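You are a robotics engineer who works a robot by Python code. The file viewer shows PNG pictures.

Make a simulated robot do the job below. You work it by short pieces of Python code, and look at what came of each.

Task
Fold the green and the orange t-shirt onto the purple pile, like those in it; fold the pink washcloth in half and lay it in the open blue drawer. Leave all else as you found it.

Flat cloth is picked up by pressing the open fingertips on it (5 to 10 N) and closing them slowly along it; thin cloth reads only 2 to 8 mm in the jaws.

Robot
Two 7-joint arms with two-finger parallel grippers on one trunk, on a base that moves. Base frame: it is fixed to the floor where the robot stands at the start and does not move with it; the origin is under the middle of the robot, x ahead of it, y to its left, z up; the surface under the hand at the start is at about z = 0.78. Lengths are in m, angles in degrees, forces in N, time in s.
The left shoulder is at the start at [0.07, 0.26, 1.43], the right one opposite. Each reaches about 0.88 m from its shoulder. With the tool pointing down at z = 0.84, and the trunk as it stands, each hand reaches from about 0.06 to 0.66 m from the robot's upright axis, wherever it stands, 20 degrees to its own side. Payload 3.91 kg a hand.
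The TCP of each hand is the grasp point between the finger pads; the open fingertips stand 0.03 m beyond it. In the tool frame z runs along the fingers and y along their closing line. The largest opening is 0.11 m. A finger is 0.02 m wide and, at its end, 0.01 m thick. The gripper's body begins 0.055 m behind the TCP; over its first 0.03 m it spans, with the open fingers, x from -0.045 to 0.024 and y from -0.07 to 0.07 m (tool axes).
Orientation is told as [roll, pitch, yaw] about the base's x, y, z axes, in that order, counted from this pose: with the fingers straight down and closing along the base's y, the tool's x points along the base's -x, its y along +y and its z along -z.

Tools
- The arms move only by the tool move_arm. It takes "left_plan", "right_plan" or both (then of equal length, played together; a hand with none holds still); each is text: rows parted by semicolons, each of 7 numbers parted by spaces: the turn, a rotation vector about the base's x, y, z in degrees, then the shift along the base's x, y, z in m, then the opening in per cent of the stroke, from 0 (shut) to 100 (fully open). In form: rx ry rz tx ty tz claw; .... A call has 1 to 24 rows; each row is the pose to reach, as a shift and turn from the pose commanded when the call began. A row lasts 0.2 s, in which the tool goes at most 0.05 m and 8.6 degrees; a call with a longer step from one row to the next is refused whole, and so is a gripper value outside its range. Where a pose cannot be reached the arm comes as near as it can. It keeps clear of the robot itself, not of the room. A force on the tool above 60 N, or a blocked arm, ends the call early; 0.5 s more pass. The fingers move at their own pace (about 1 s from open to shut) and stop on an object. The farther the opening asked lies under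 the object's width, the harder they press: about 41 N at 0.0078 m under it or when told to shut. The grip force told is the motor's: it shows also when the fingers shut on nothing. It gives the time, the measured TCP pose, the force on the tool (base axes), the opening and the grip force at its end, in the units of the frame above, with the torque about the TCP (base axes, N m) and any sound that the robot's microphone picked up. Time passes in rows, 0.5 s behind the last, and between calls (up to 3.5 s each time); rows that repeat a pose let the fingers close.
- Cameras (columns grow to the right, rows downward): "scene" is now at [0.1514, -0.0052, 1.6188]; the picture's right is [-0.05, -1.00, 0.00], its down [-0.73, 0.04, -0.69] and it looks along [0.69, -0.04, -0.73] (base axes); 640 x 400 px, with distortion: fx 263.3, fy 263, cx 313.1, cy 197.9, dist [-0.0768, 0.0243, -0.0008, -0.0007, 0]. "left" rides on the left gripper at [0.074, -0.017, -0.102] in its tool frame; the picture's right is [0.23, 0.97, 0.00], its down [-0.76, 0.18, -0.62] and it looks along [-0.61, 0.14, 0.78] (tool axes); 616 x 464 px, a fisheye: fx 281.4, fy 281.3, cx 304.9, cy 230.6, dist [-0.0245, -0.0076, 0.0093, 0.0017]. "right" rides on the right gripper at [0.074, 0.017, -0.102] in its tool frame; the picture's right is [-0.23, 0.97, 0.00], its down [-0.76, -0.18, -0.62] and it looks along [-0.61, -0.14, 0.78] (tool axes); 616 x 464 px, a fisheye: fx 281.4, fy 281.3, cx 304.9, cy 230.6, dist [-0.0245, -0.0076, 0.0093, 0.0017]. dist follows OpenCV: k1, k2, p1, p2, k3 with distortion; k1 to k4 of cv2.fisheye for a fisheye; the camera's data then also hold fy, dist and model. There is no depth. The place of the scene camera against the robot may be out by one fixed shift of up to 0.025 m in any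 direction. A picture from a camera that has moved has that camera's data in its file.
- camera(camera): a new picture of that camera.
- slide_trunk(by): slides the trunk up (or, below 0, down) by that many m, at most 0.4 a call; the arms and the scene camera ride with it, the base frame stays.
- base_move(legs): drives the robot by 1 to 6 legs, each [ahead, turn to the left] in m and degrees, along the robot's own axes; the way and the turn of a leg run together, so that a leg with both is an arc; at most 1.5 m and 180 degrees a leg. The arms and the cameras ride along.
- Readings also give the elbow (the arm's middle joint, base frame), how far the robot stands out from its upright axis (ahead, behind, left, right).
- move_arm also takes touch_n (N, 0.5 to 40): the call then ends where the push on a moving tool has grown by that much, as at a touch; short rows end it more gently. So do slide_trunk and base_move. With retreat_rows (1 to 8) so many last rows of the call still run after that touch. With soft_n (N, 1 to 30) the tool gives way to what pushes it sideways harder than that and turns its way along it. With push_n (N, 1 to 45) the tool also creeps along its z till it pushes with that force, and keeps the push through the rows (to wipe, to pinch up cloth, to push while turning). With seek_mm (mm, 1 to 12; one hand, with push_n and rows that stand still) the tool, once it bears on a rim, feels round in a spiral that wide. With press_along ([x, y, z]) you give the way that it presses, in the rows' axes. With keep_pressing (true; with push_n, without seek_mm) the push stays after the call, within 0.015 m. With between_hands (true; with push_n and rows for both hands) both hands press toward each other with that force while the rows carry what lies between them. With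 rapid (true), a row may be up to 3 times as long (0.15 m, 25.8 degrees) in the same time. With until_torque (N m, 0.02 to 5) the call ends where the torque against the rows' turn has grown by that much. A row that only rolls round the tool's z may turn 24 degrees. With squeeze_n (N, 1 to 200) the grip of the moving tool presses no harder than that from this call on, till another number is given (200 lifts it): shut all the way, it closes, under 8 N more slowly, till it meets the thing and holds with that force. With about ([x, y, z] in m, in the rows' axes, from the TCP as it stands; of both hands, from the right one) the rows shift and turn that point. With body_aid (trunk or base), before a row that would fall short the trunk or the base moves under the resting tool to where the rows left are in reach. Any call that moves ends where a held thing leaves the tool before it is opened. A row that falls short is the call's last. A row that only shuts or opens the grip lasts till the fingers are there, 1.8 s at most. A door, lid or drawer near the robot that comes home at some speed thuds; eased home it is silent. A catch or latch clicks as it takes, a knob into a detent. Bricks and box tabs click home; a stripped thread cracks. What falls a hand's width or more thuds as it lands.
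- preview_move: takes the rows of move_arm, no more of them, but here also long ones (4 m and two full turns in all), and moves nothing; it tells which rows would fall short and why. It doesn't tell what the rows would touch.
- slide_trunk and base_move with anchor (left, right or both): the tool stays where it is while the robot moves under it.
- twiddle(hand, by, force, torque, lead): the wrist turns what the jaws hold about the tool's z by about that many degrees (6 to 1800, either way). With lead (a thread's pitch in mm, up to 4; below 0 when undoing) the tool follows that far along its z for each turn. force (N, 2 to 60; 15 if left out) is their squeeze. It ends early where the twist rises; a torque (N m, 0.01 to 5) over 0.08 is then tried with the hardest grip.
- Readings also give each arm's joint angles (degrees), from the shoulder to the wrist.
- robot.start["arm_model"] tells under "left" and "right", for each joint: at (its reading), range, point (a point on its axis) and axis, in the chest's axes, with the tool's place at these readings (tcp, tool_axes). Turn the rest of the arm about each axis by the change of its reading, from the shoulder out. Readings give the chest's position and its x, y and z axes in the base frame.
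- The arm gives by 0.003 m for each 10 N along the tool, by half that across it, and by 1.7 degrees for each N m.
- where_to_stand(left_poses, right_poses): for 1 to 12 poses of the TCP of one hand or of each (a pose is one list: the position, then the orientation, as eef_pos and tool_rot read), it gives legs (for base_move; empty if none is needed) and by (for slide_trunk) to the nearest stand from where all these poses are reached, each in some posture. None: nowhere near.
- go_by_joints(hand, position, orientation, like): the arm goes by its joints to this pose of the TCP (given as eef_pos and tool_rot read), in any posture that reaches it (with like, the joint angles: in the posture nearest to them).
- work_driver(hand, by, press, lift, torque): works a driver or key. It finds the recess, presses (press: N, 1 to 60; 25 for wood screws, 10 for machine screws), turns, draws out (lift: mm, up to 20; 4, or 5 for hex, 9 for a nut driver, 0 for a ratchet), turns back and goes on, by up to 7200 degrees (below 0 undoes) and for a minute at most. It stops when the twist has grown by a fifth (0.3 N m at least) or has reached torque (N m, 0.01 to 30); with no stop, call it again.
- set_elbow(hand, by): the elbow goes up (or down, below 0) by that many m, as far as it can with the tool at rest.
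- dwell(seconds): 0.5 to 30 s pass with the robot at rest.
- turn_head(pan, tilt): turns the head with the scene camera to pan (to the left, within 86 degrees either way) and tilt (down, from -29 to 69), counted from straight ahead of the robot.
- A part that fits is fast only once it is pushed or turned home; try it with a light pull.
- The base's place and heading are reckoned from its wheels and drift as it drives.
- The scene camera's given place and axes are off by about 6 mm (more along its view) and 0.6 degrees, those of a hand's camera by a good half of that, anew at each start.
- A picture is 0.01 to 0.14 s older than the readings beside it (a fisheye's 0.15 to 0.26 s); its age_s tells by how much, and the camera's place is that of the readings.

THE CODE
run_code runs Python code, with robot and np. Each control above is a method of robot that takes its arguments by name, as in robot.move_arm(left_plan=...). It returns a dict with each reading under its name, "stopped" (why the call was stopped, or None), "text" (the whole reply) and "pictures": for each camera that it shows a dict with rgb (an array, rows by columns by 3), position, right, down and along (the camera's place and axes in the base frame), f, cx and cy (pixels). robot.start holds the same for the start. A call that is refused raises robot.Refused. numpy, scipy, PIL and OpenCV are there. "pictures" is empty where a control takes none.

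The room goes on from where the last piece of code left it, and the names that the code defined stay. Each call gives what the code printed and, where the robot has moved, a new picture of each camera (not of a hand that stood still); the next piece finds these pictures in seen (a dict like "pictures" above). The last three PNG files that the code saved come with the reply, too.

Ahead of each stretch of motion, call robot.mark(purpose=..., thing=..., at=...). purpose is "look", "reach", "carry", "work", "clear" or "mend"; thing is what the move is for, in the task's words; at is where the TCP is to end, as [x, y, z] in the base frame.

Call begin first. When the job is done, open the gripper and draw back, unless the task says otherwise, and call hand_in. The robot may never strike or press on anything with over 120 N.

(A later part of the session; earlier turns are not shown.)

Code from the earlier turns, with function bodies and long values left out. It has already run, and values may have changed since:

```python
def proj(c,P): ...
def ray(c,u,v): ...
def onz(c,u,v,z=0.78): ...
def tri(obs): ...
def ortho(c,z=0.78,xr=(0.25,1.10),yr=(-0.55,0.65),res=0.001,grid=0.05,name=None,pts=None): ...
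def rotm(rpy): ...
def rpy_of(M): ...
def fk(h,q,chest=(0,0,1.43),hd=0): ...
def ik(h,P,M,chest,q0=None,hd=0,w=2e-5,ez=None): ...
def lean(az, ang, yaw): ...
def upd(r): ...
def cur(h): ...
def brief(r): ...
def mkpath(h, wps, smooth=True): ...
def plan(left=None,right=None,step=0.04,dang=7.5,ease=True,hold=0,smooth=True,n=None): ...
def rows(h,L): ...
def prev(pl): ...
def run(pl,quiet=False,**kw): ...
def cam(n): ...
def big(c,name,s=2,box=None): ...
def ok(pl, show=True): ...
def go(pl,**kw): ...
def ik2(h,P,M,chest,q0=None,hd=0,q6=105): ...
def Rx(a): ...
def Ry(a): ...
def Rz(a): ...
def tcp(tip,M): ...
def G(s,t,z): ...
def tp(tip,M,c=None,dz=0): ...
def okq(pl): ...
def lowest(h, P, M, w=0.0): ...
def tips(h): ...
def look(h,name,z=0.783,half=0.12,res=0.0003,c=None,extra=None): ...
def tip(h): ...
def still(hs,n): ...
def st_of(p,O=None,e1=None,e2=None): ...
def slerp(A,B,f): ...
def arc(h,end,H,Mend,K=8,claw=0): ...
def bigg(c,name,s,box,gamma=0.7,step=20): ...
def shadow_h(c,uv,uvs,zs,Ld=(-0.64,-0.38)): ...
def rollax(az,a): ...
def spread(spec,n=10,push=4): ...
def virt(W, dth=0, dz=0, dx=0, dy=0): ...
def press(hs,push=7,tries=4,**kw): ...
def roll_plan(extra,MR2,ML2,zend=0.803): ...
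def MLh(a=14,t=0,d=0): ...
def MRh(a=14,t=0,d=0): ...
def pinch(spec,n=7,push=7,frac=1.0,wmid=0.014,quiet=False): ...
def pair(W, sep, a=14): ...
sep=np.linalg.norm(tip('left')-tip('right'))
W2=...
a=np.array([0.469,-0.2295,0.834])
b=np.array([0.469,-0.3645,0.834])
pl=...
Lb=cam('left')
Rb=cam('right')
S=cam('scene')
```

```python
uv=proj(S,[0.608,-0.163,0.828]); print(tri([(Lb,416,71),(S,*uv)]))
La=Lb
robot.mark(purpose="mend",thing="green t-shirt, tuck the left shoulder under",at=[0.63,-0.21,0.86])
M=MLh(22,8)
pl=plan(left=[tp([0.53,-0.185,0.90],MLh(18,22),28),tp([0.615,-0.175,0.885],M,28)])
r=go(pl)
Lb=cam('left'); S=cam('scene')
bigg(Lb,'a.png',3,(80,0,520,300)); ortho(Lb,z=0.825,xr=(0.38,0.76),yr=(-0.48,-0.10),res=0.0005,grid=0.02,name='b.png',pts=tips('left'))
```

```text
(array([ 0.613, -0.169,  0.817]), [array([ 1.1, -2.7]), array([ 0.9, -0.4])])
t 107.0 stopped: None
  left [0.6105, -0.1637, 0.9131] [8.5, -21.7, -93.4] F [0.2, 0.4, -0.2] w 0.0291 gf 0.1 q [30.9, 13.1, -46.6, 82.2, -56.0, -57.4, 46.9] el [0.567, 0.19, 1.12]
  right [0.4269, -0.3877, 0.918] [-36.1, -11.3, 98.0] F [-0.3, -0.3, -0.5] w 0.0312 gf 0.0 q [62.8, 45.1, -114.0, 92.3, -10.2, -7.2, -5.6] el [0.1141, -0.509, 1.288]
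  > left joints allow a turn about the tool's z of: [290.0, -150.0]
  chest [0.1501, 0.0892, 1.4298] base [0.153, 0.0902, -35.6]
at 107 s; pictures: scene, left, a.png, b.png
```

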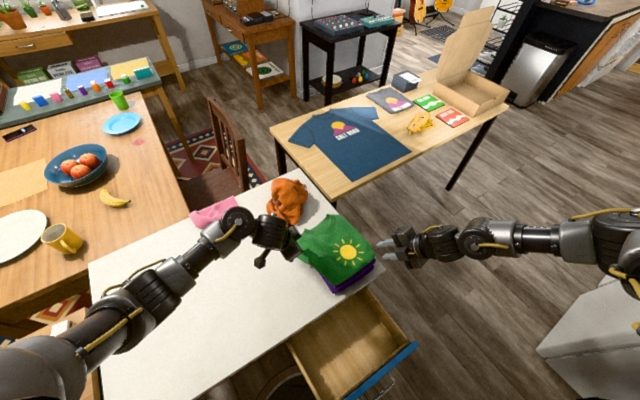

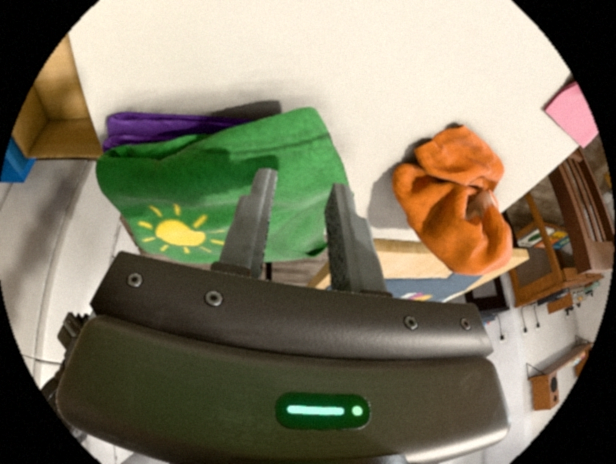

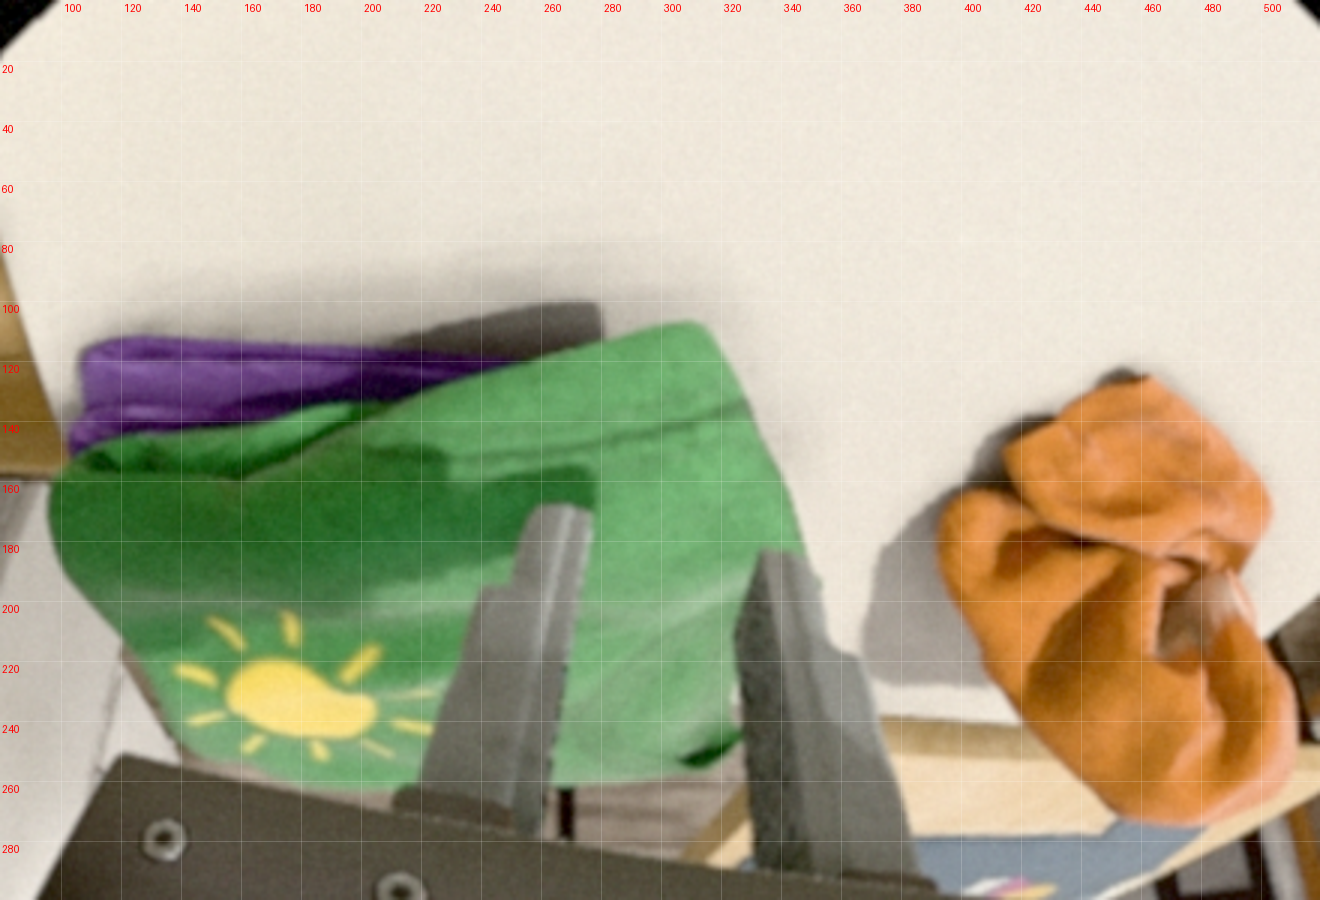

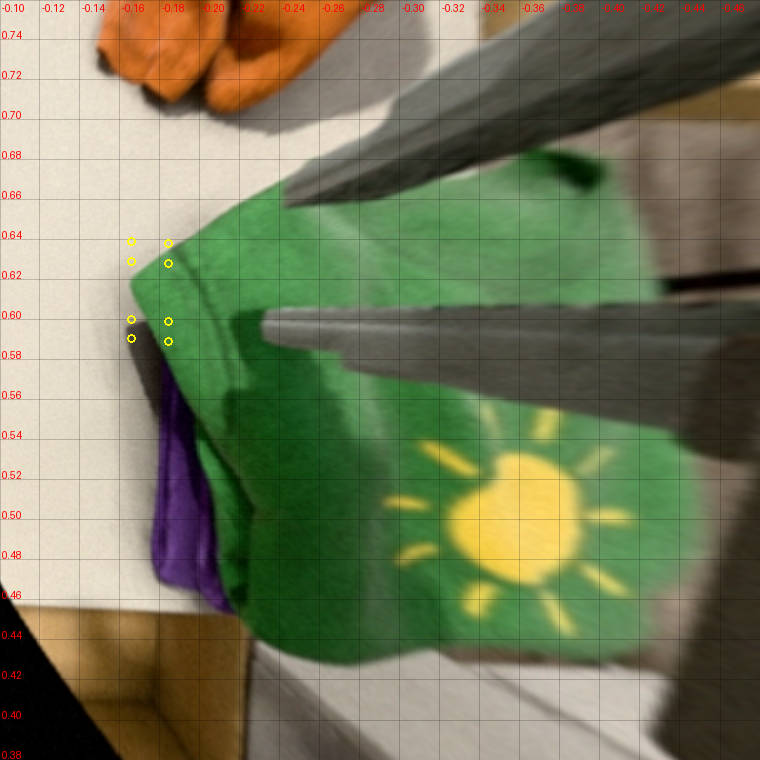

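```python
print('tip',tri([(Lb,310,107),(La,416,71)]))
print('seam top',tri([(Lb,328,134),(La,427,89)]))
print('seam low',tri([(Lb,228,152),(La,385,100)]))
print('sun',tri([(Lb,180,232),(Rb,287,184),(S,*proj(S,[0.517,-0.312,0.828]))]))
print('sun ray near-left',tri([(Lb,138,224),(La,283,211)]),'ray left',tri([(Lb,176,208),(La,324,177)]),'ray3',tri([(Lb,200,221),(La,348,180)]))
print('collar tip R',tri([(Lb,325,245),(La,394,197),(Rb,176,133)]))
ortho(S,z=0.835,xr=(0.38,0.76),yr=(-0.48,-0.10),res=0.0005,grid=0.02,name='a.png')
```

```text
tip (array([ 0.621, -0.174,  0.812]), [array([-0. , -0.3]), array([0.1, 0.2])])
seam top (array([ 0.637, -0.188,  0.824]), [array([-0. ,  0.3]), array([-0. , -0.2])])
seam low (array([ 0.565, -0.203,  0.833]), [array([-0.4, -4.2]), array([1.2, 3.2])])
sun (array([ 0.514, -0.311,  0.842]), [array([ 0.1, -3.9]), array([0.4, 2.9]), array([ 0.8, -1.1])])
sun ray near-left (array([ 0.471, -0.298,  0.848]), [array([0. , 0.1]), array([-0.1, -0.1])]) ray left (array([ 0.515, -0.277,  0.839]), [array([ 0. , -0.2]), array([0.1, 0.1])]) ray3 (array([ 0.54 , -0.281,  0.849]), [array([-0.1, -1.2]), array([0.5, 1. ])])
collar tip R (array([ 0.676, -0.356,  0.836]), [array([-2.4,  4.2]), array([ 1.4, -3.7]), array([ 0.5, -2. ])])
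at 107 s; pictures: a.png
```

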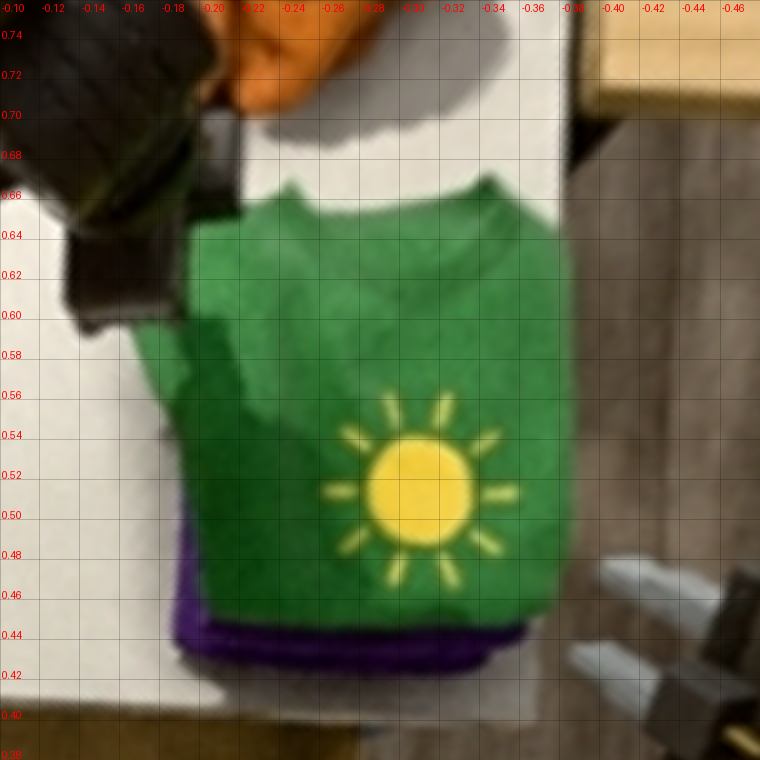

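```python
for dz in (0,0.04):
  for M in (lean(-8,15,-8),lean(-8,25,-8)):
    Lw=[tp([0.62,-0.195,0.885],slerp(cur('left')[1],M,0.5),32),tp([0.632,-0.212,0.86],M,32),tp([0.632,-0.212,0.816],M,32),tp([0.63,-0.225,0.875],M,0),tp([0.628,-0.255,0.86],M,0),tp([0.632,-0.212,0.83],M,0)]
    print(dz,rpy_of(M).round(),okq(plan(left=virt(Lw,0,dz))))
```

```text
0 [  0. -15.  -8.] OK
0 [  0. -25.  -8.] OK
0.04 [  0. -15.  -8.] OK
0.04 [  0. -25.  -8.] OK
at 107 s; pictures: scene
```

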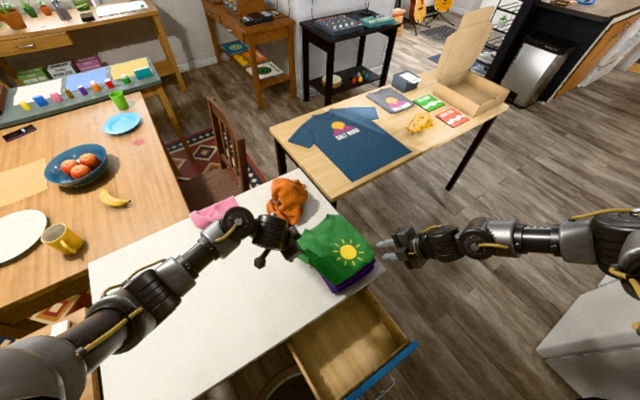

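```python
M=lean(-8,15,-8)
r=go(plan(left=[tp([0.62,-0.195,0.885],slerp(cur('left')[1],M,0.55),32),tp([0.632,-0.212,0.858],M,32),tp([0.632,-0.212,0.818],M,32)],step=0.016,dang=7.5))
Lb=cam('left'); bigg(Lb,'a.png',4,(160,20,460,290))
```

```text
t 110.7 stopped: None
  left [0.6277, -0.2086, 0.859] [-0.7, -15.7, -7.3] F [5.5, 11.9, 30.5] w 0.0335 gf 0.1 q [32.4, -5.6, -44.4, 52.4, -14.1, -73.7, 84.2] el [0.5029, 0.086, 1.126]
  right [0.4267, -0.3851, 0.9192] [-35.9, -11.3, 98.0] F [-0.3, -0.4, -0.3] w 0.0312 gf 0.1 q [62.8, 45.0, -114.0, 92.0, -10.4, -7.0, -5.4] el [0.116, -0.509, 1.288]
  > left joints allow a turn about the tool's z of: [360.0, -60.0]
  chest [0.1487, 0.0935, 1.4301] base [0.1529, 0.0903, -35.6]
at 111 s; pictures: scene, left, a.png
```

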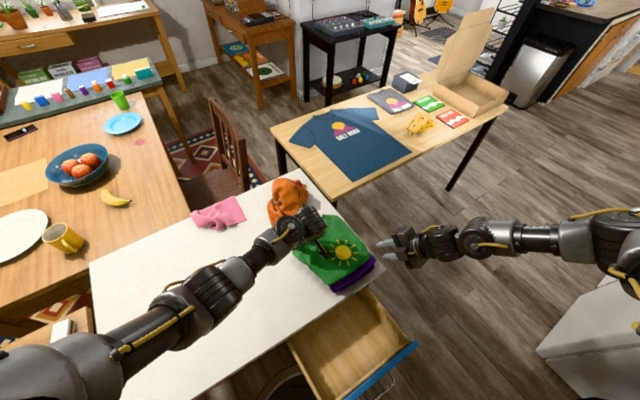

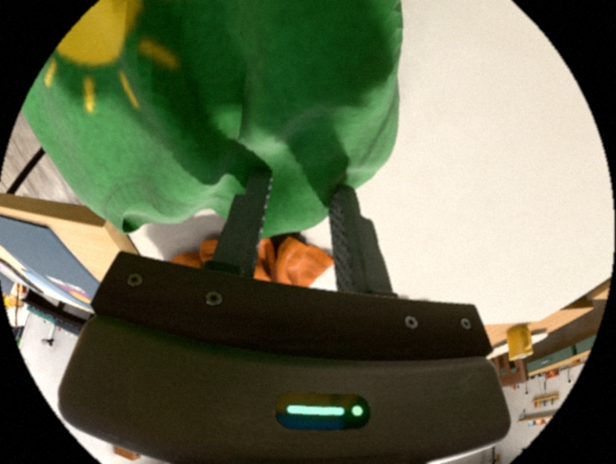

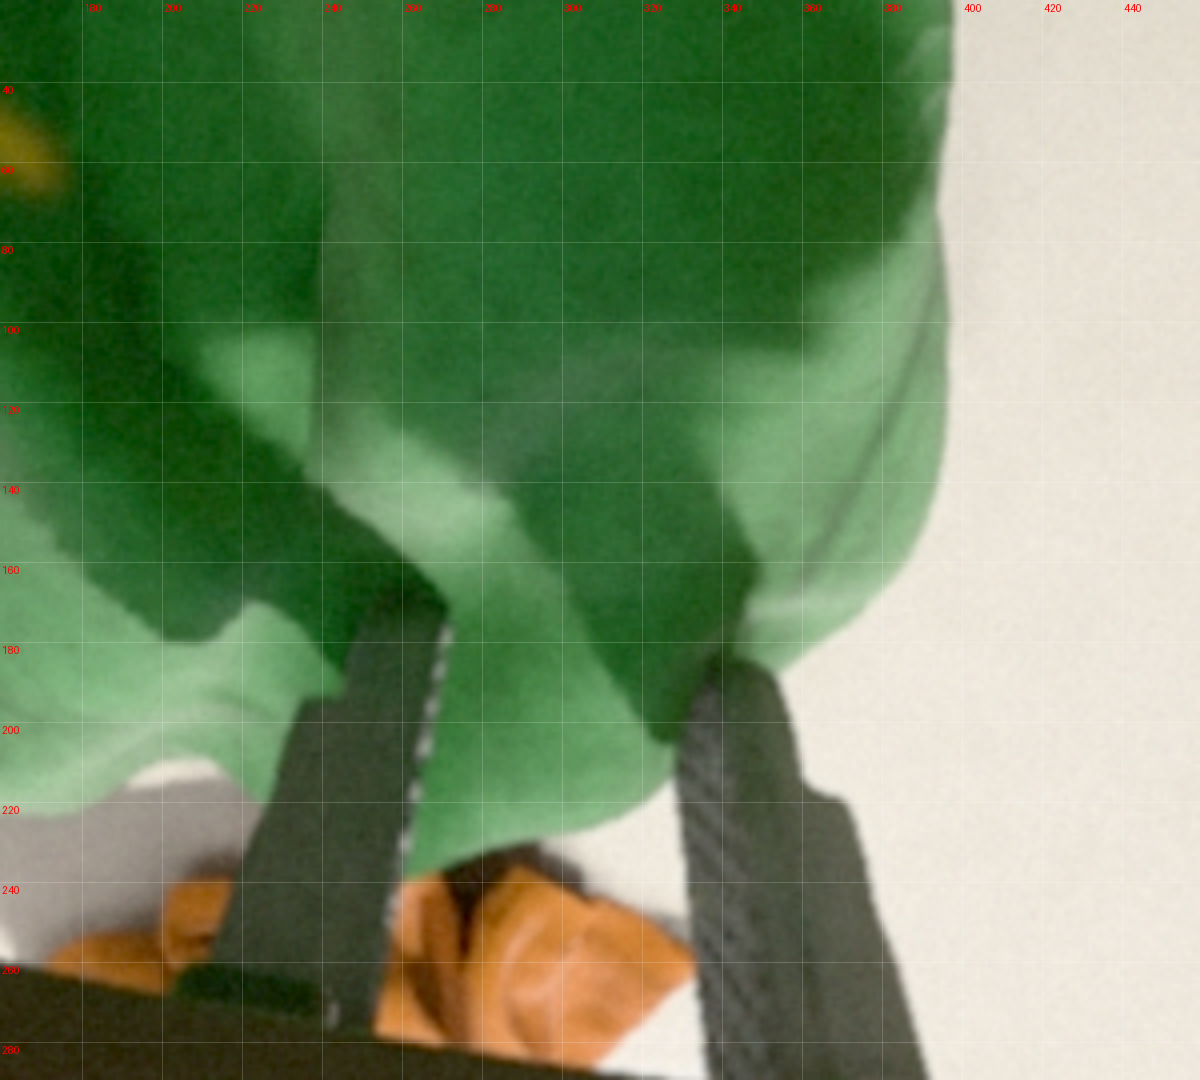

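```python
r=run({'left':[(cur('left')[0]+[0,0,0.012],cur('left')[1],32),(cur('left')[0]+[0,0,0.022],cur('left')[1],28)]},quiet=True)
print(tip('left'),r['left_ft_force'])
r=go(plan(left=[tp([0.634,-0.2265,0.842],M,25)],step=0.012),quiet=True)
r=run(plan(left=[tp([0.634,-0.2265,0.826],M,25)],step=0.006,ease=False),touch_n=3)
bigg(cam('left'),'a.png',4,(160,20,460,290))
```

```text
[ 0.633 -0.212  0.84 ] [0.1, 0.3, -0.3]
t 118.3 stopped: stopped in row 3 (left hand): the force on the tool changed by as much as was asked; the commanded pose now lies on the row's line, as far along as the tool got
  left [0.6257, -0.2262, 0.8626] [0.2, -14.8, -8.2] F [-0.4, 1.1, 1.6] w 0.0265 gf 0.1 q [35.0, -8.0, -44.2, 47.6, -16.2, -73.1, 85.6] el [0.504, 0.066, 1.139]
  right [0.4274, -0.3873, 0.9178] [-35.9, -11.5, 98.0] F [-0.4, -0.4, -0.3] w 0.0312 gf 0.1 q [62.8, 44.9, -114.0, 92.1, -10.5, -7.0, -5.4] el [0.115, -0.509, 1.288]
  > left joints allow a turn about the tool's z of: [360.0, -50.0]
  > stopped in row 3 (left hand): the force on the tool changed by as much as was asked; the commanded pose now lies on the row's line, as far along as the tool got
  chest [0.1503, 0.0895, 1.4303] base [0.153, 0.0902, -35.6]
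at 118 s; pictures: scene, left, a.png
```

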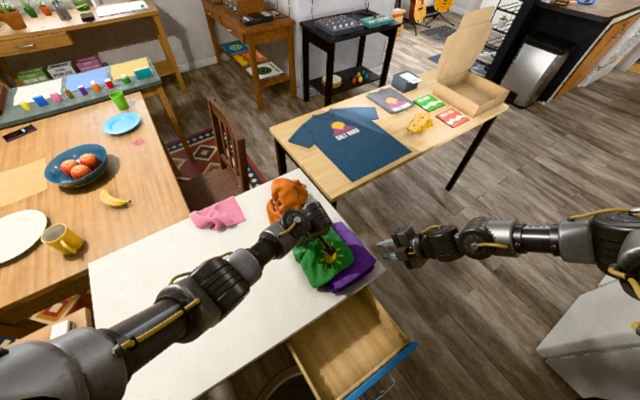

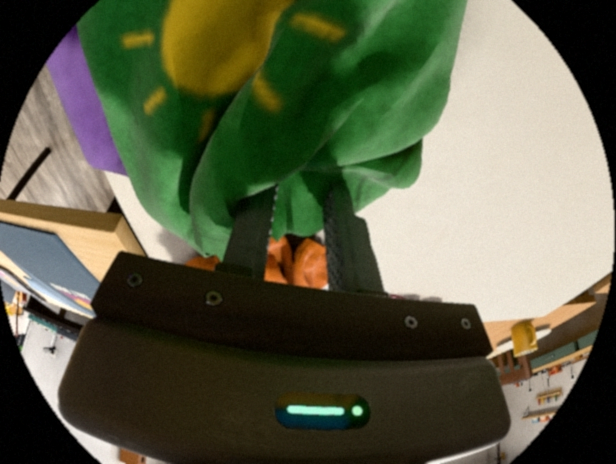

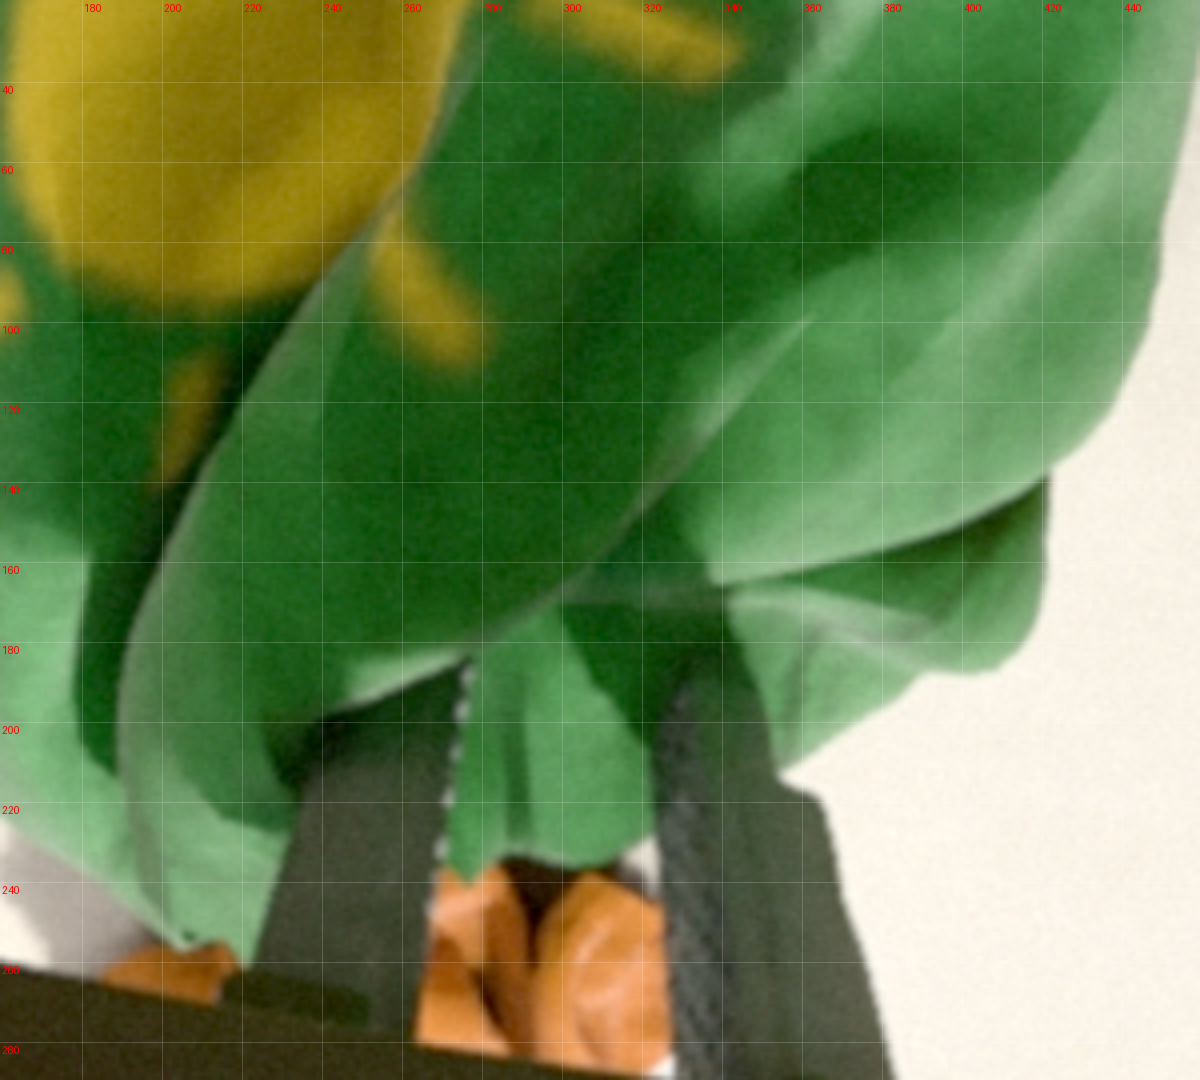

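```python
S=cam('scene'); Rb=cam('right'); Lb=cam('left')
bigg(S,'a.png',8,(270,195,400,305)); bigg(Rb,'b.png',4,(130,40,430,280)); bigg(Lb,'c.png',2,(0,0,616,300))
```

```text
at 118 s; pictures: a.png, b.png, c.png
```

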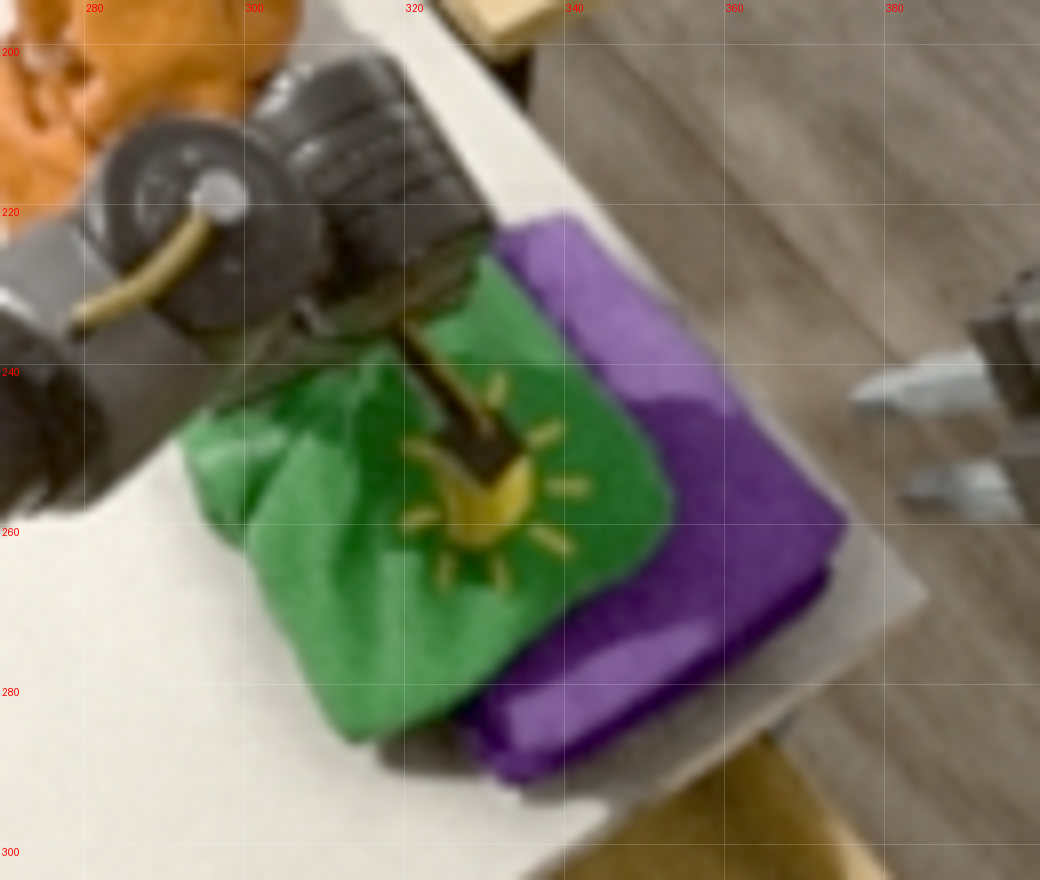

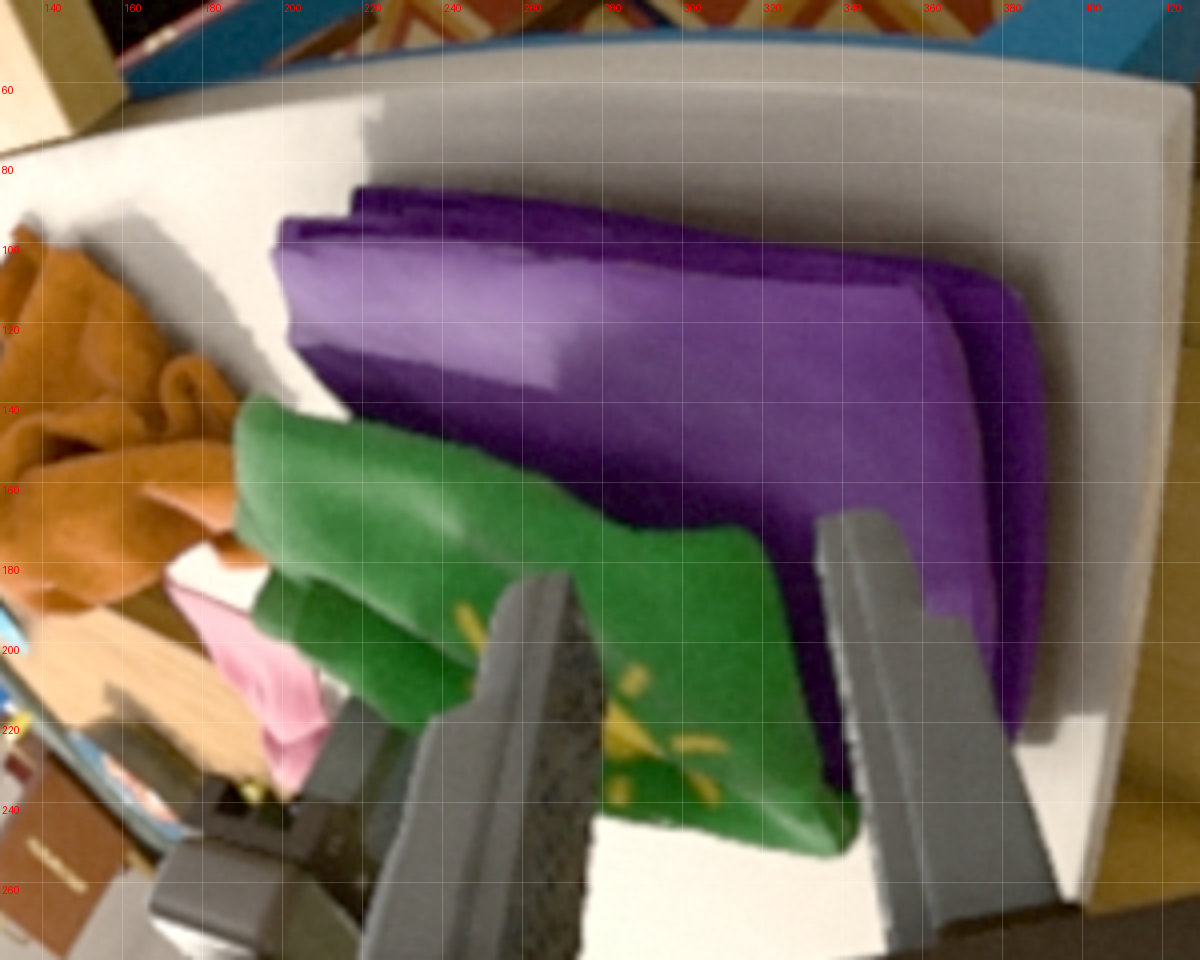

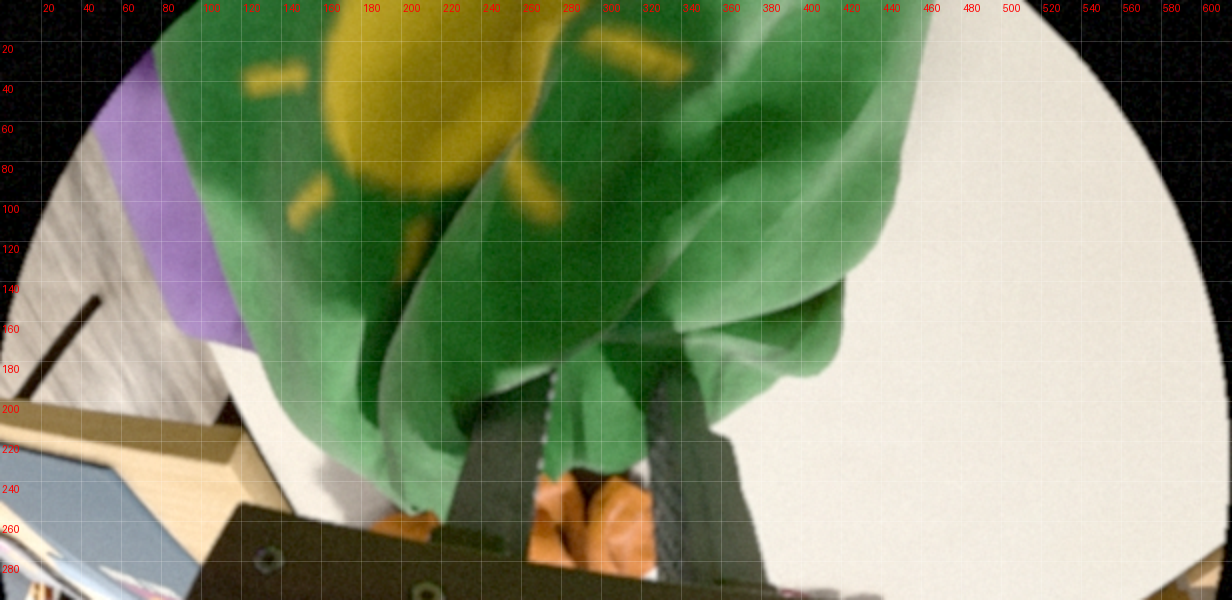

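```python
a=tip('left')
r=go(plan(left=[tp(a+[-0.012,0.002,0.06],M,25)],step=0.012))
S=cam('scene'); Rb=cam('right'); Lb=cam('left')
bigg(S,'a.png',8,(270,195,400,305)); bigg(Rb,'b.png',4,(130,40,430,280)); bigg(Lb,'c.png',2,(0,0,616,300))
```

```text
t 120.0 stopped: None
  left [0.6144, -0.2229, 0.9225] [-0.5, -15.0, -8.0] F [0.0, 0.2, -0.6] w 0.0265 gf 0.1 q [31.2, -6.5, -39.0, 65.1, -19.7, -86.8, 85.3] el [0.497, 0.085, 1.123]
  right [0.4274, -0.3872, 0.9179] [-35.9, -11.5, 98.0] F [-0.3, -0.2, -0.3] w 0.0312 gf 0.0 q [62.8, 44.9, -114.0, 92.1, -10.5, -7.0, -5.4] el [0.115, -0.509, 1.288]
  > left joints allow a turn about the tool's z of: [360.0, -100.0]
  chest [0.1504, 0.0898, 1.4304] base [0.153, 0.0902, -35.6]
at 120 s; pictures: scene, left, a.png, b.png, c.png
```

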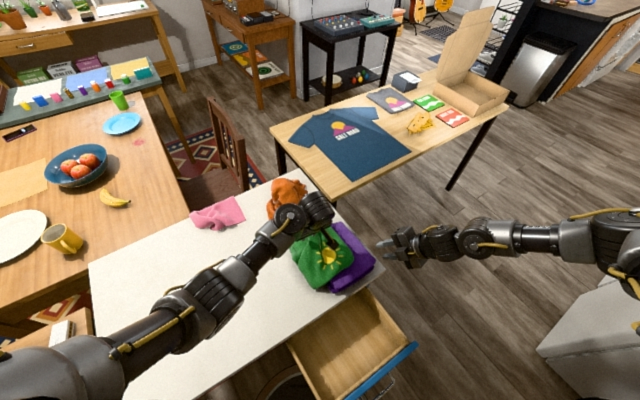

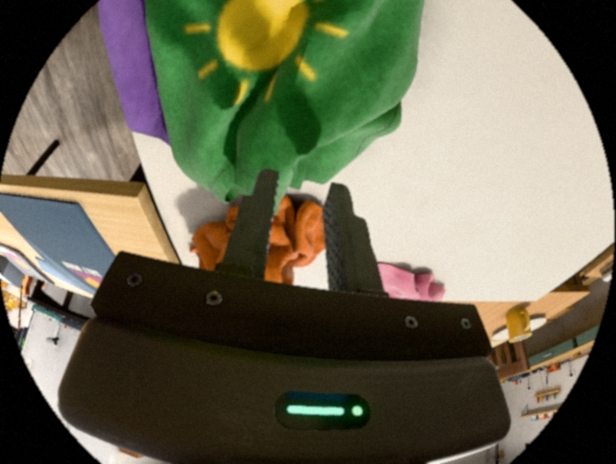

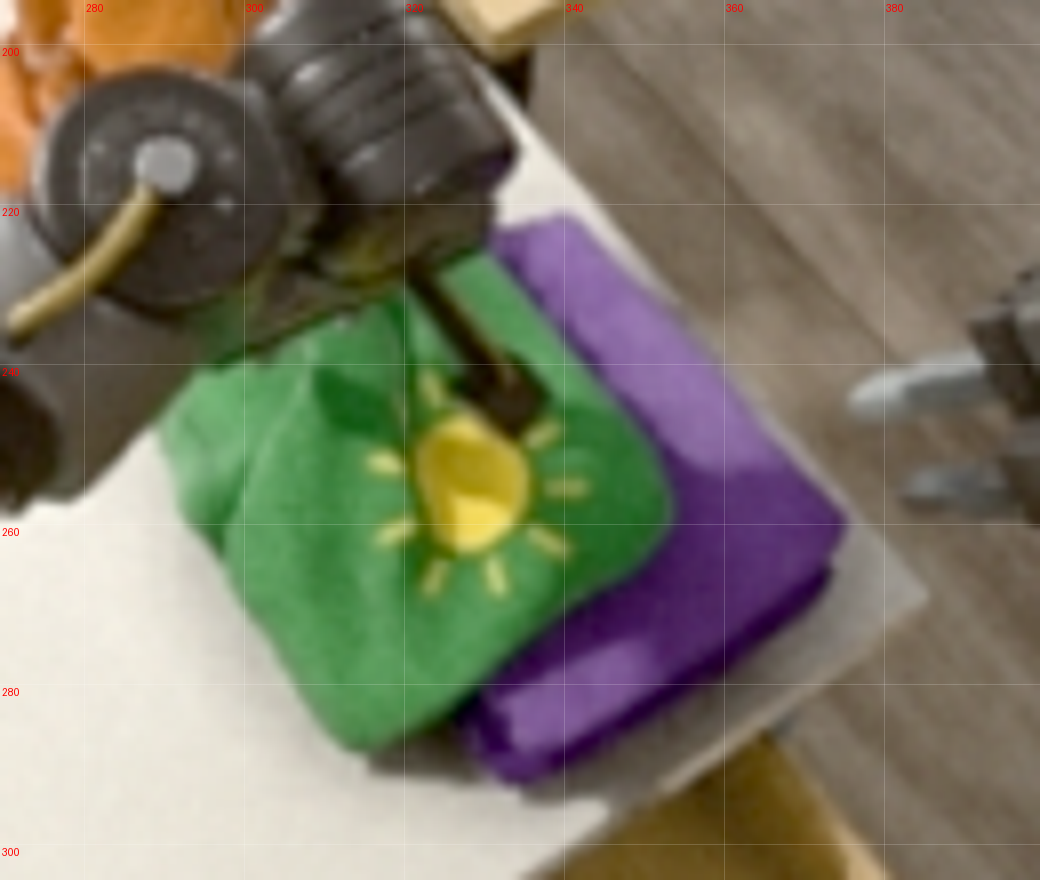

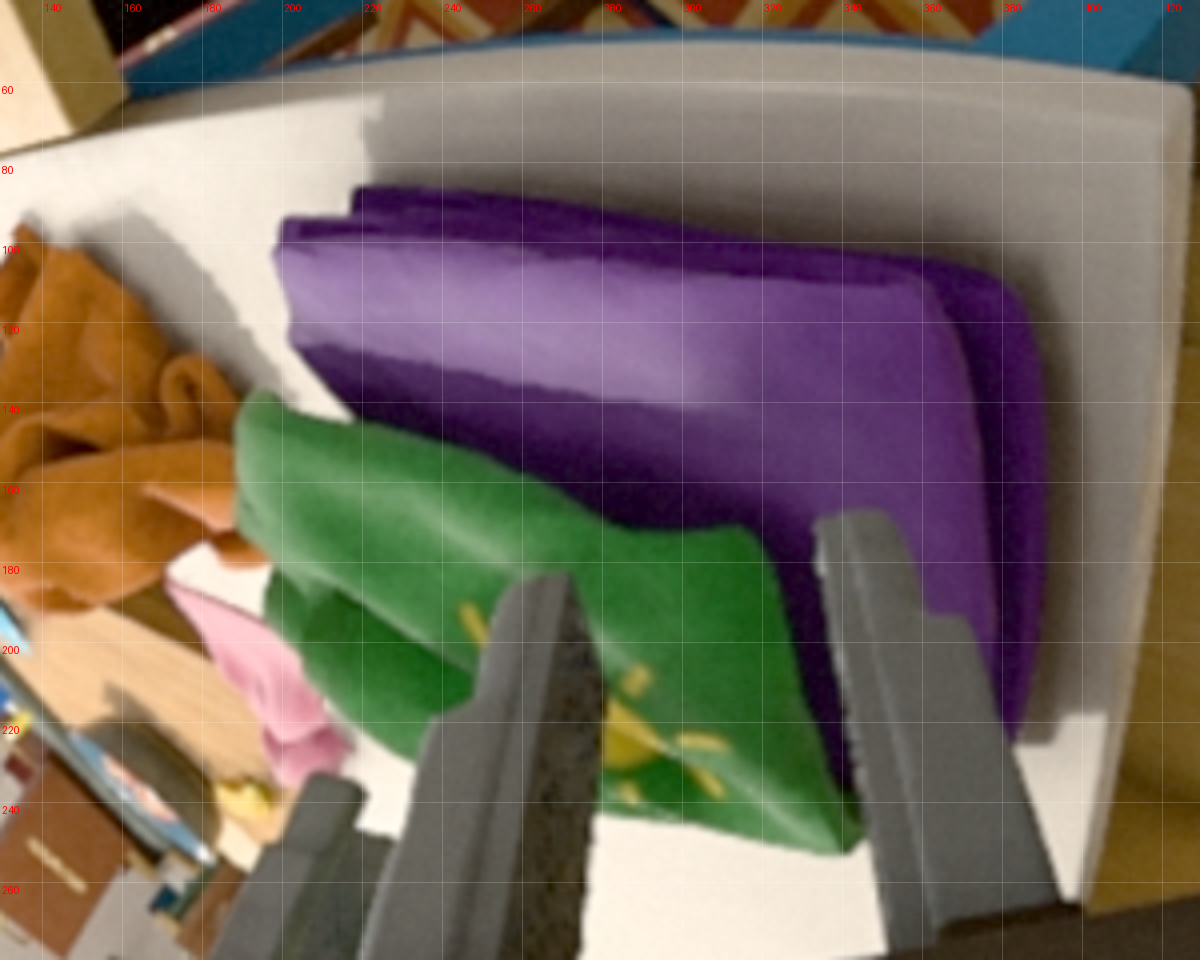

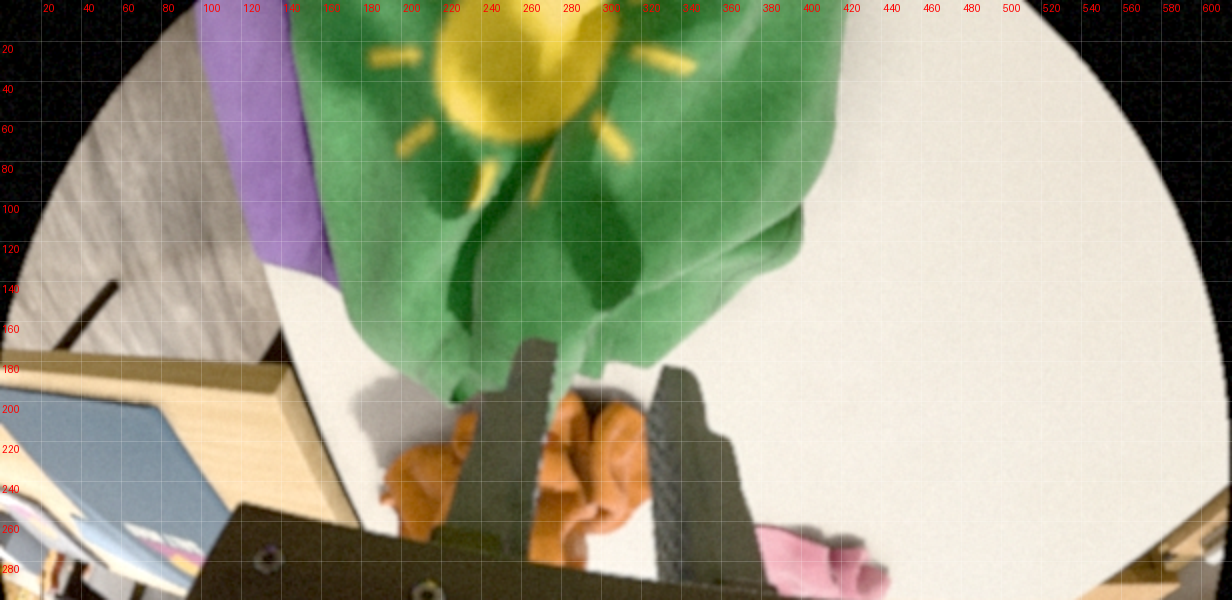

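```python
robot.mark(purpose="mend",thing="green t-shirt, back to the table to tidy it",at=[0.53,-0.13,0.83])
M=lean(0,20,0)
r=go(plan(left=[tp([0.535,-0.11,0.90],M,36)],step=0.03))
S=cam('scene'); Lb=cam('left')
ortho(S,z=0.825,xr=(0.38,0.76),yr=(-0.44,-0.06),res=0.0005,grid=0.02,name='a.png'); bigg(Lb,'b.png',3,(60,0,460,300)); ortho(Lb,z=0.81,xr=(0.38,0.76),yr=(-0.44,-0.06),res=0.0005,grid=0.02,name='c.png',pts=tips('left'))
```

```text
t 122.0 stopped: None
  left [0.5241, -0.1107, 0.928] [0.2, -19.9, 0.0] F [-0.1, 0.1, 0.2] w 0.0385 gf 0.2 q [17.0, 5.8, -53.1, 97.3, -13.3, -102.7, 100.1] el [0.472, 0.197, 1.074]
  right [0.4275, -0.3875, 0.9176] [-35.9, -11.5, 98.0] F [-0.4, -0.4, -0.3] w 0.0312 gf 0.1 q [62.8, 44.9, -114.0, 92.1, -10.5, -7.0, -5.4] el [0.115, -0.509, 1.288]
  > left joints allow a turn about the tool's z of: [90.0, -120.0]
  chest [0.1506, 0.0892, 1.4304] base [0.153, 0.0902, -35.6]
at 122 s; pictures: scene, left, a.png, b.png, c.png
```

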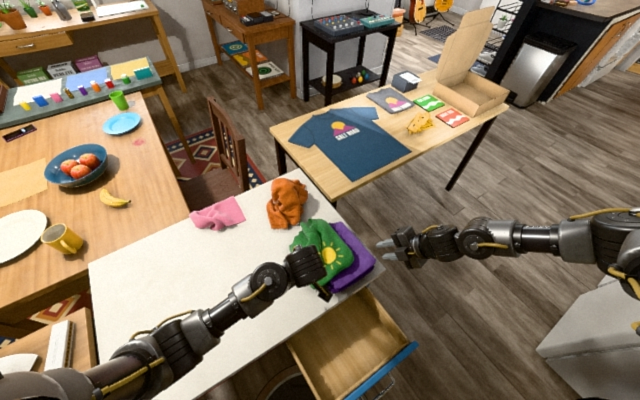

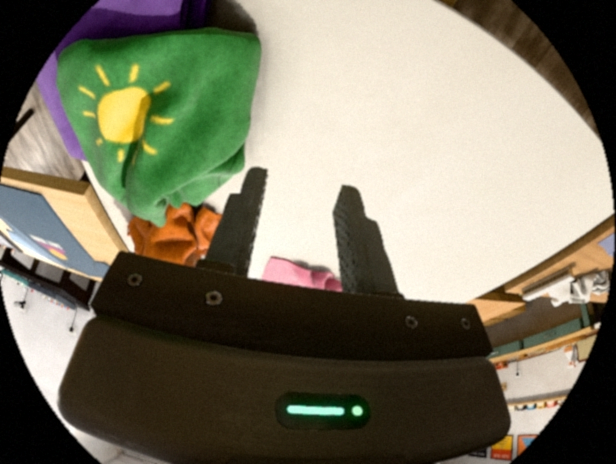

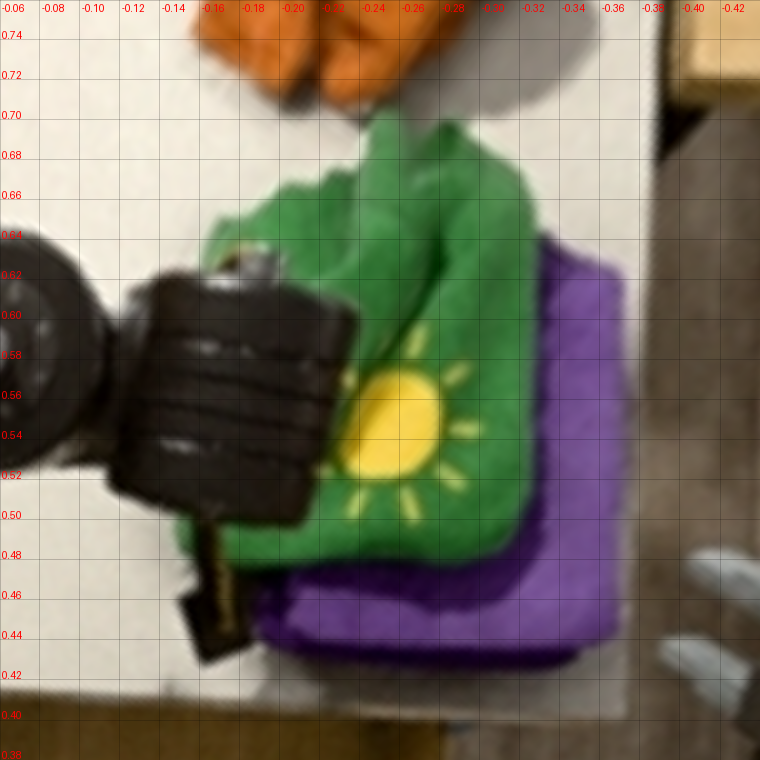

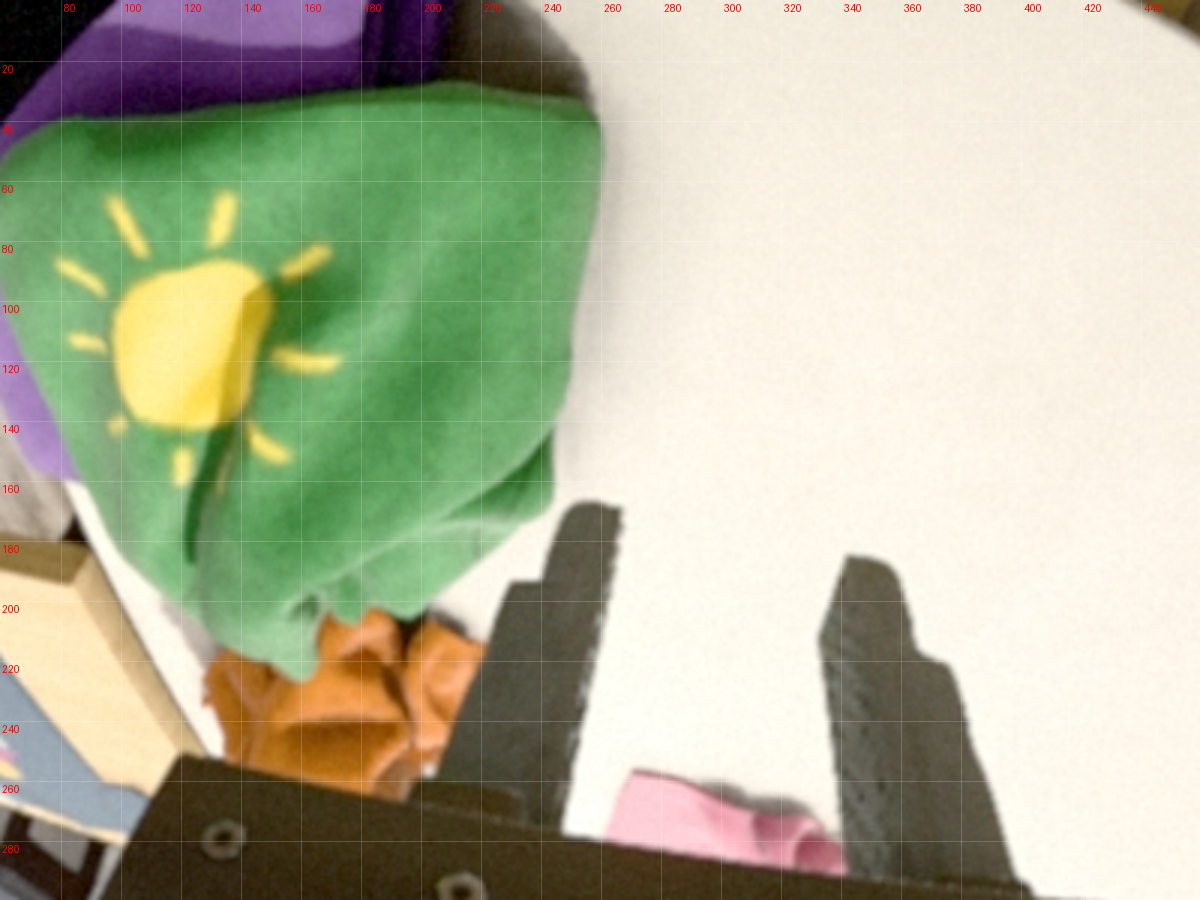

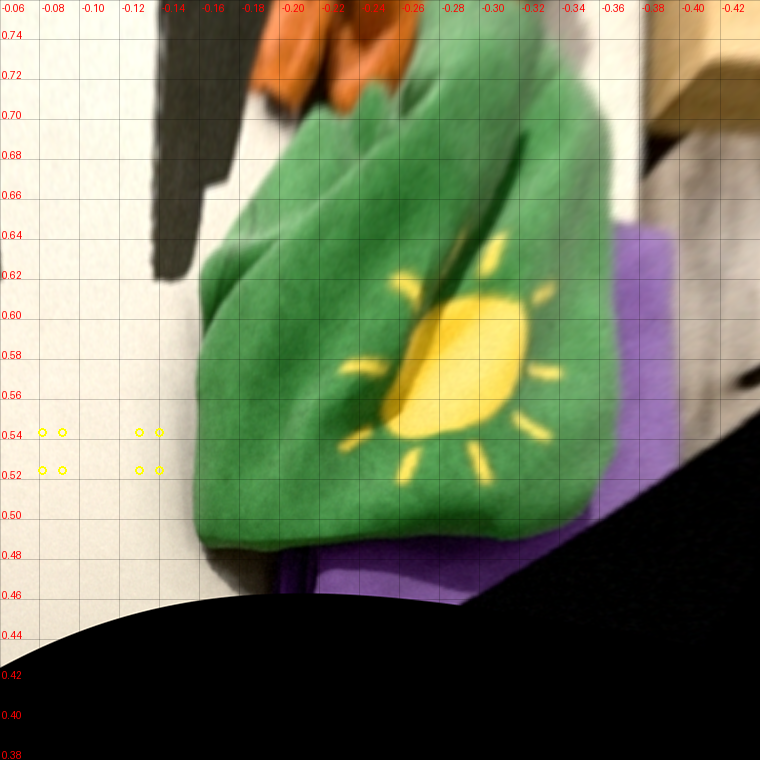

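```python
M=MLh(18,0)
r=go(plan(left=[tp([0.57,-0.15,0.875],slerp(cur('left')[1],M,0.6),41),tp([0.58,-0.176,0.84],M,41)],step=0.02),quiet=True)
Lb=look('left','a.png',z=0.805,half=0.14,res=0.0004); bigg(Lb,'b.png',3,(100,0,500,300)); brief(r)
```

```text
t 125.2 stopped: None
  left [0.581, -0.1663, 0.8688] [0.4, -18.1, -90.0] F [-0.5, 0.6, -0.1] w 0.0447 gf 0.1 q [25.8, 5.9, -37.0, 71.8, -55.3, -59.0, 36.4] el [0.523, 0.168, 1.101]
  right [0.4276, -0.3873, 0.9177] [-35.9, -11.5, 98.0] F [-0.5, -0.4, -0.2] w 0.0312 gf 0.1 q [62.8, 44.9, -114.0, 92.1, -10.5, -7.1, -5.4] el [0.115, -0.509, 1.288]
  > left joints allow a turn about the tool's z of: [290.0, -100.0]
  chest [0.1508, 0.0896, 1.4304] base [0.153, 0.0902, -35.6]
at 125 s; pictures: scene, left, a.png, b.png
```

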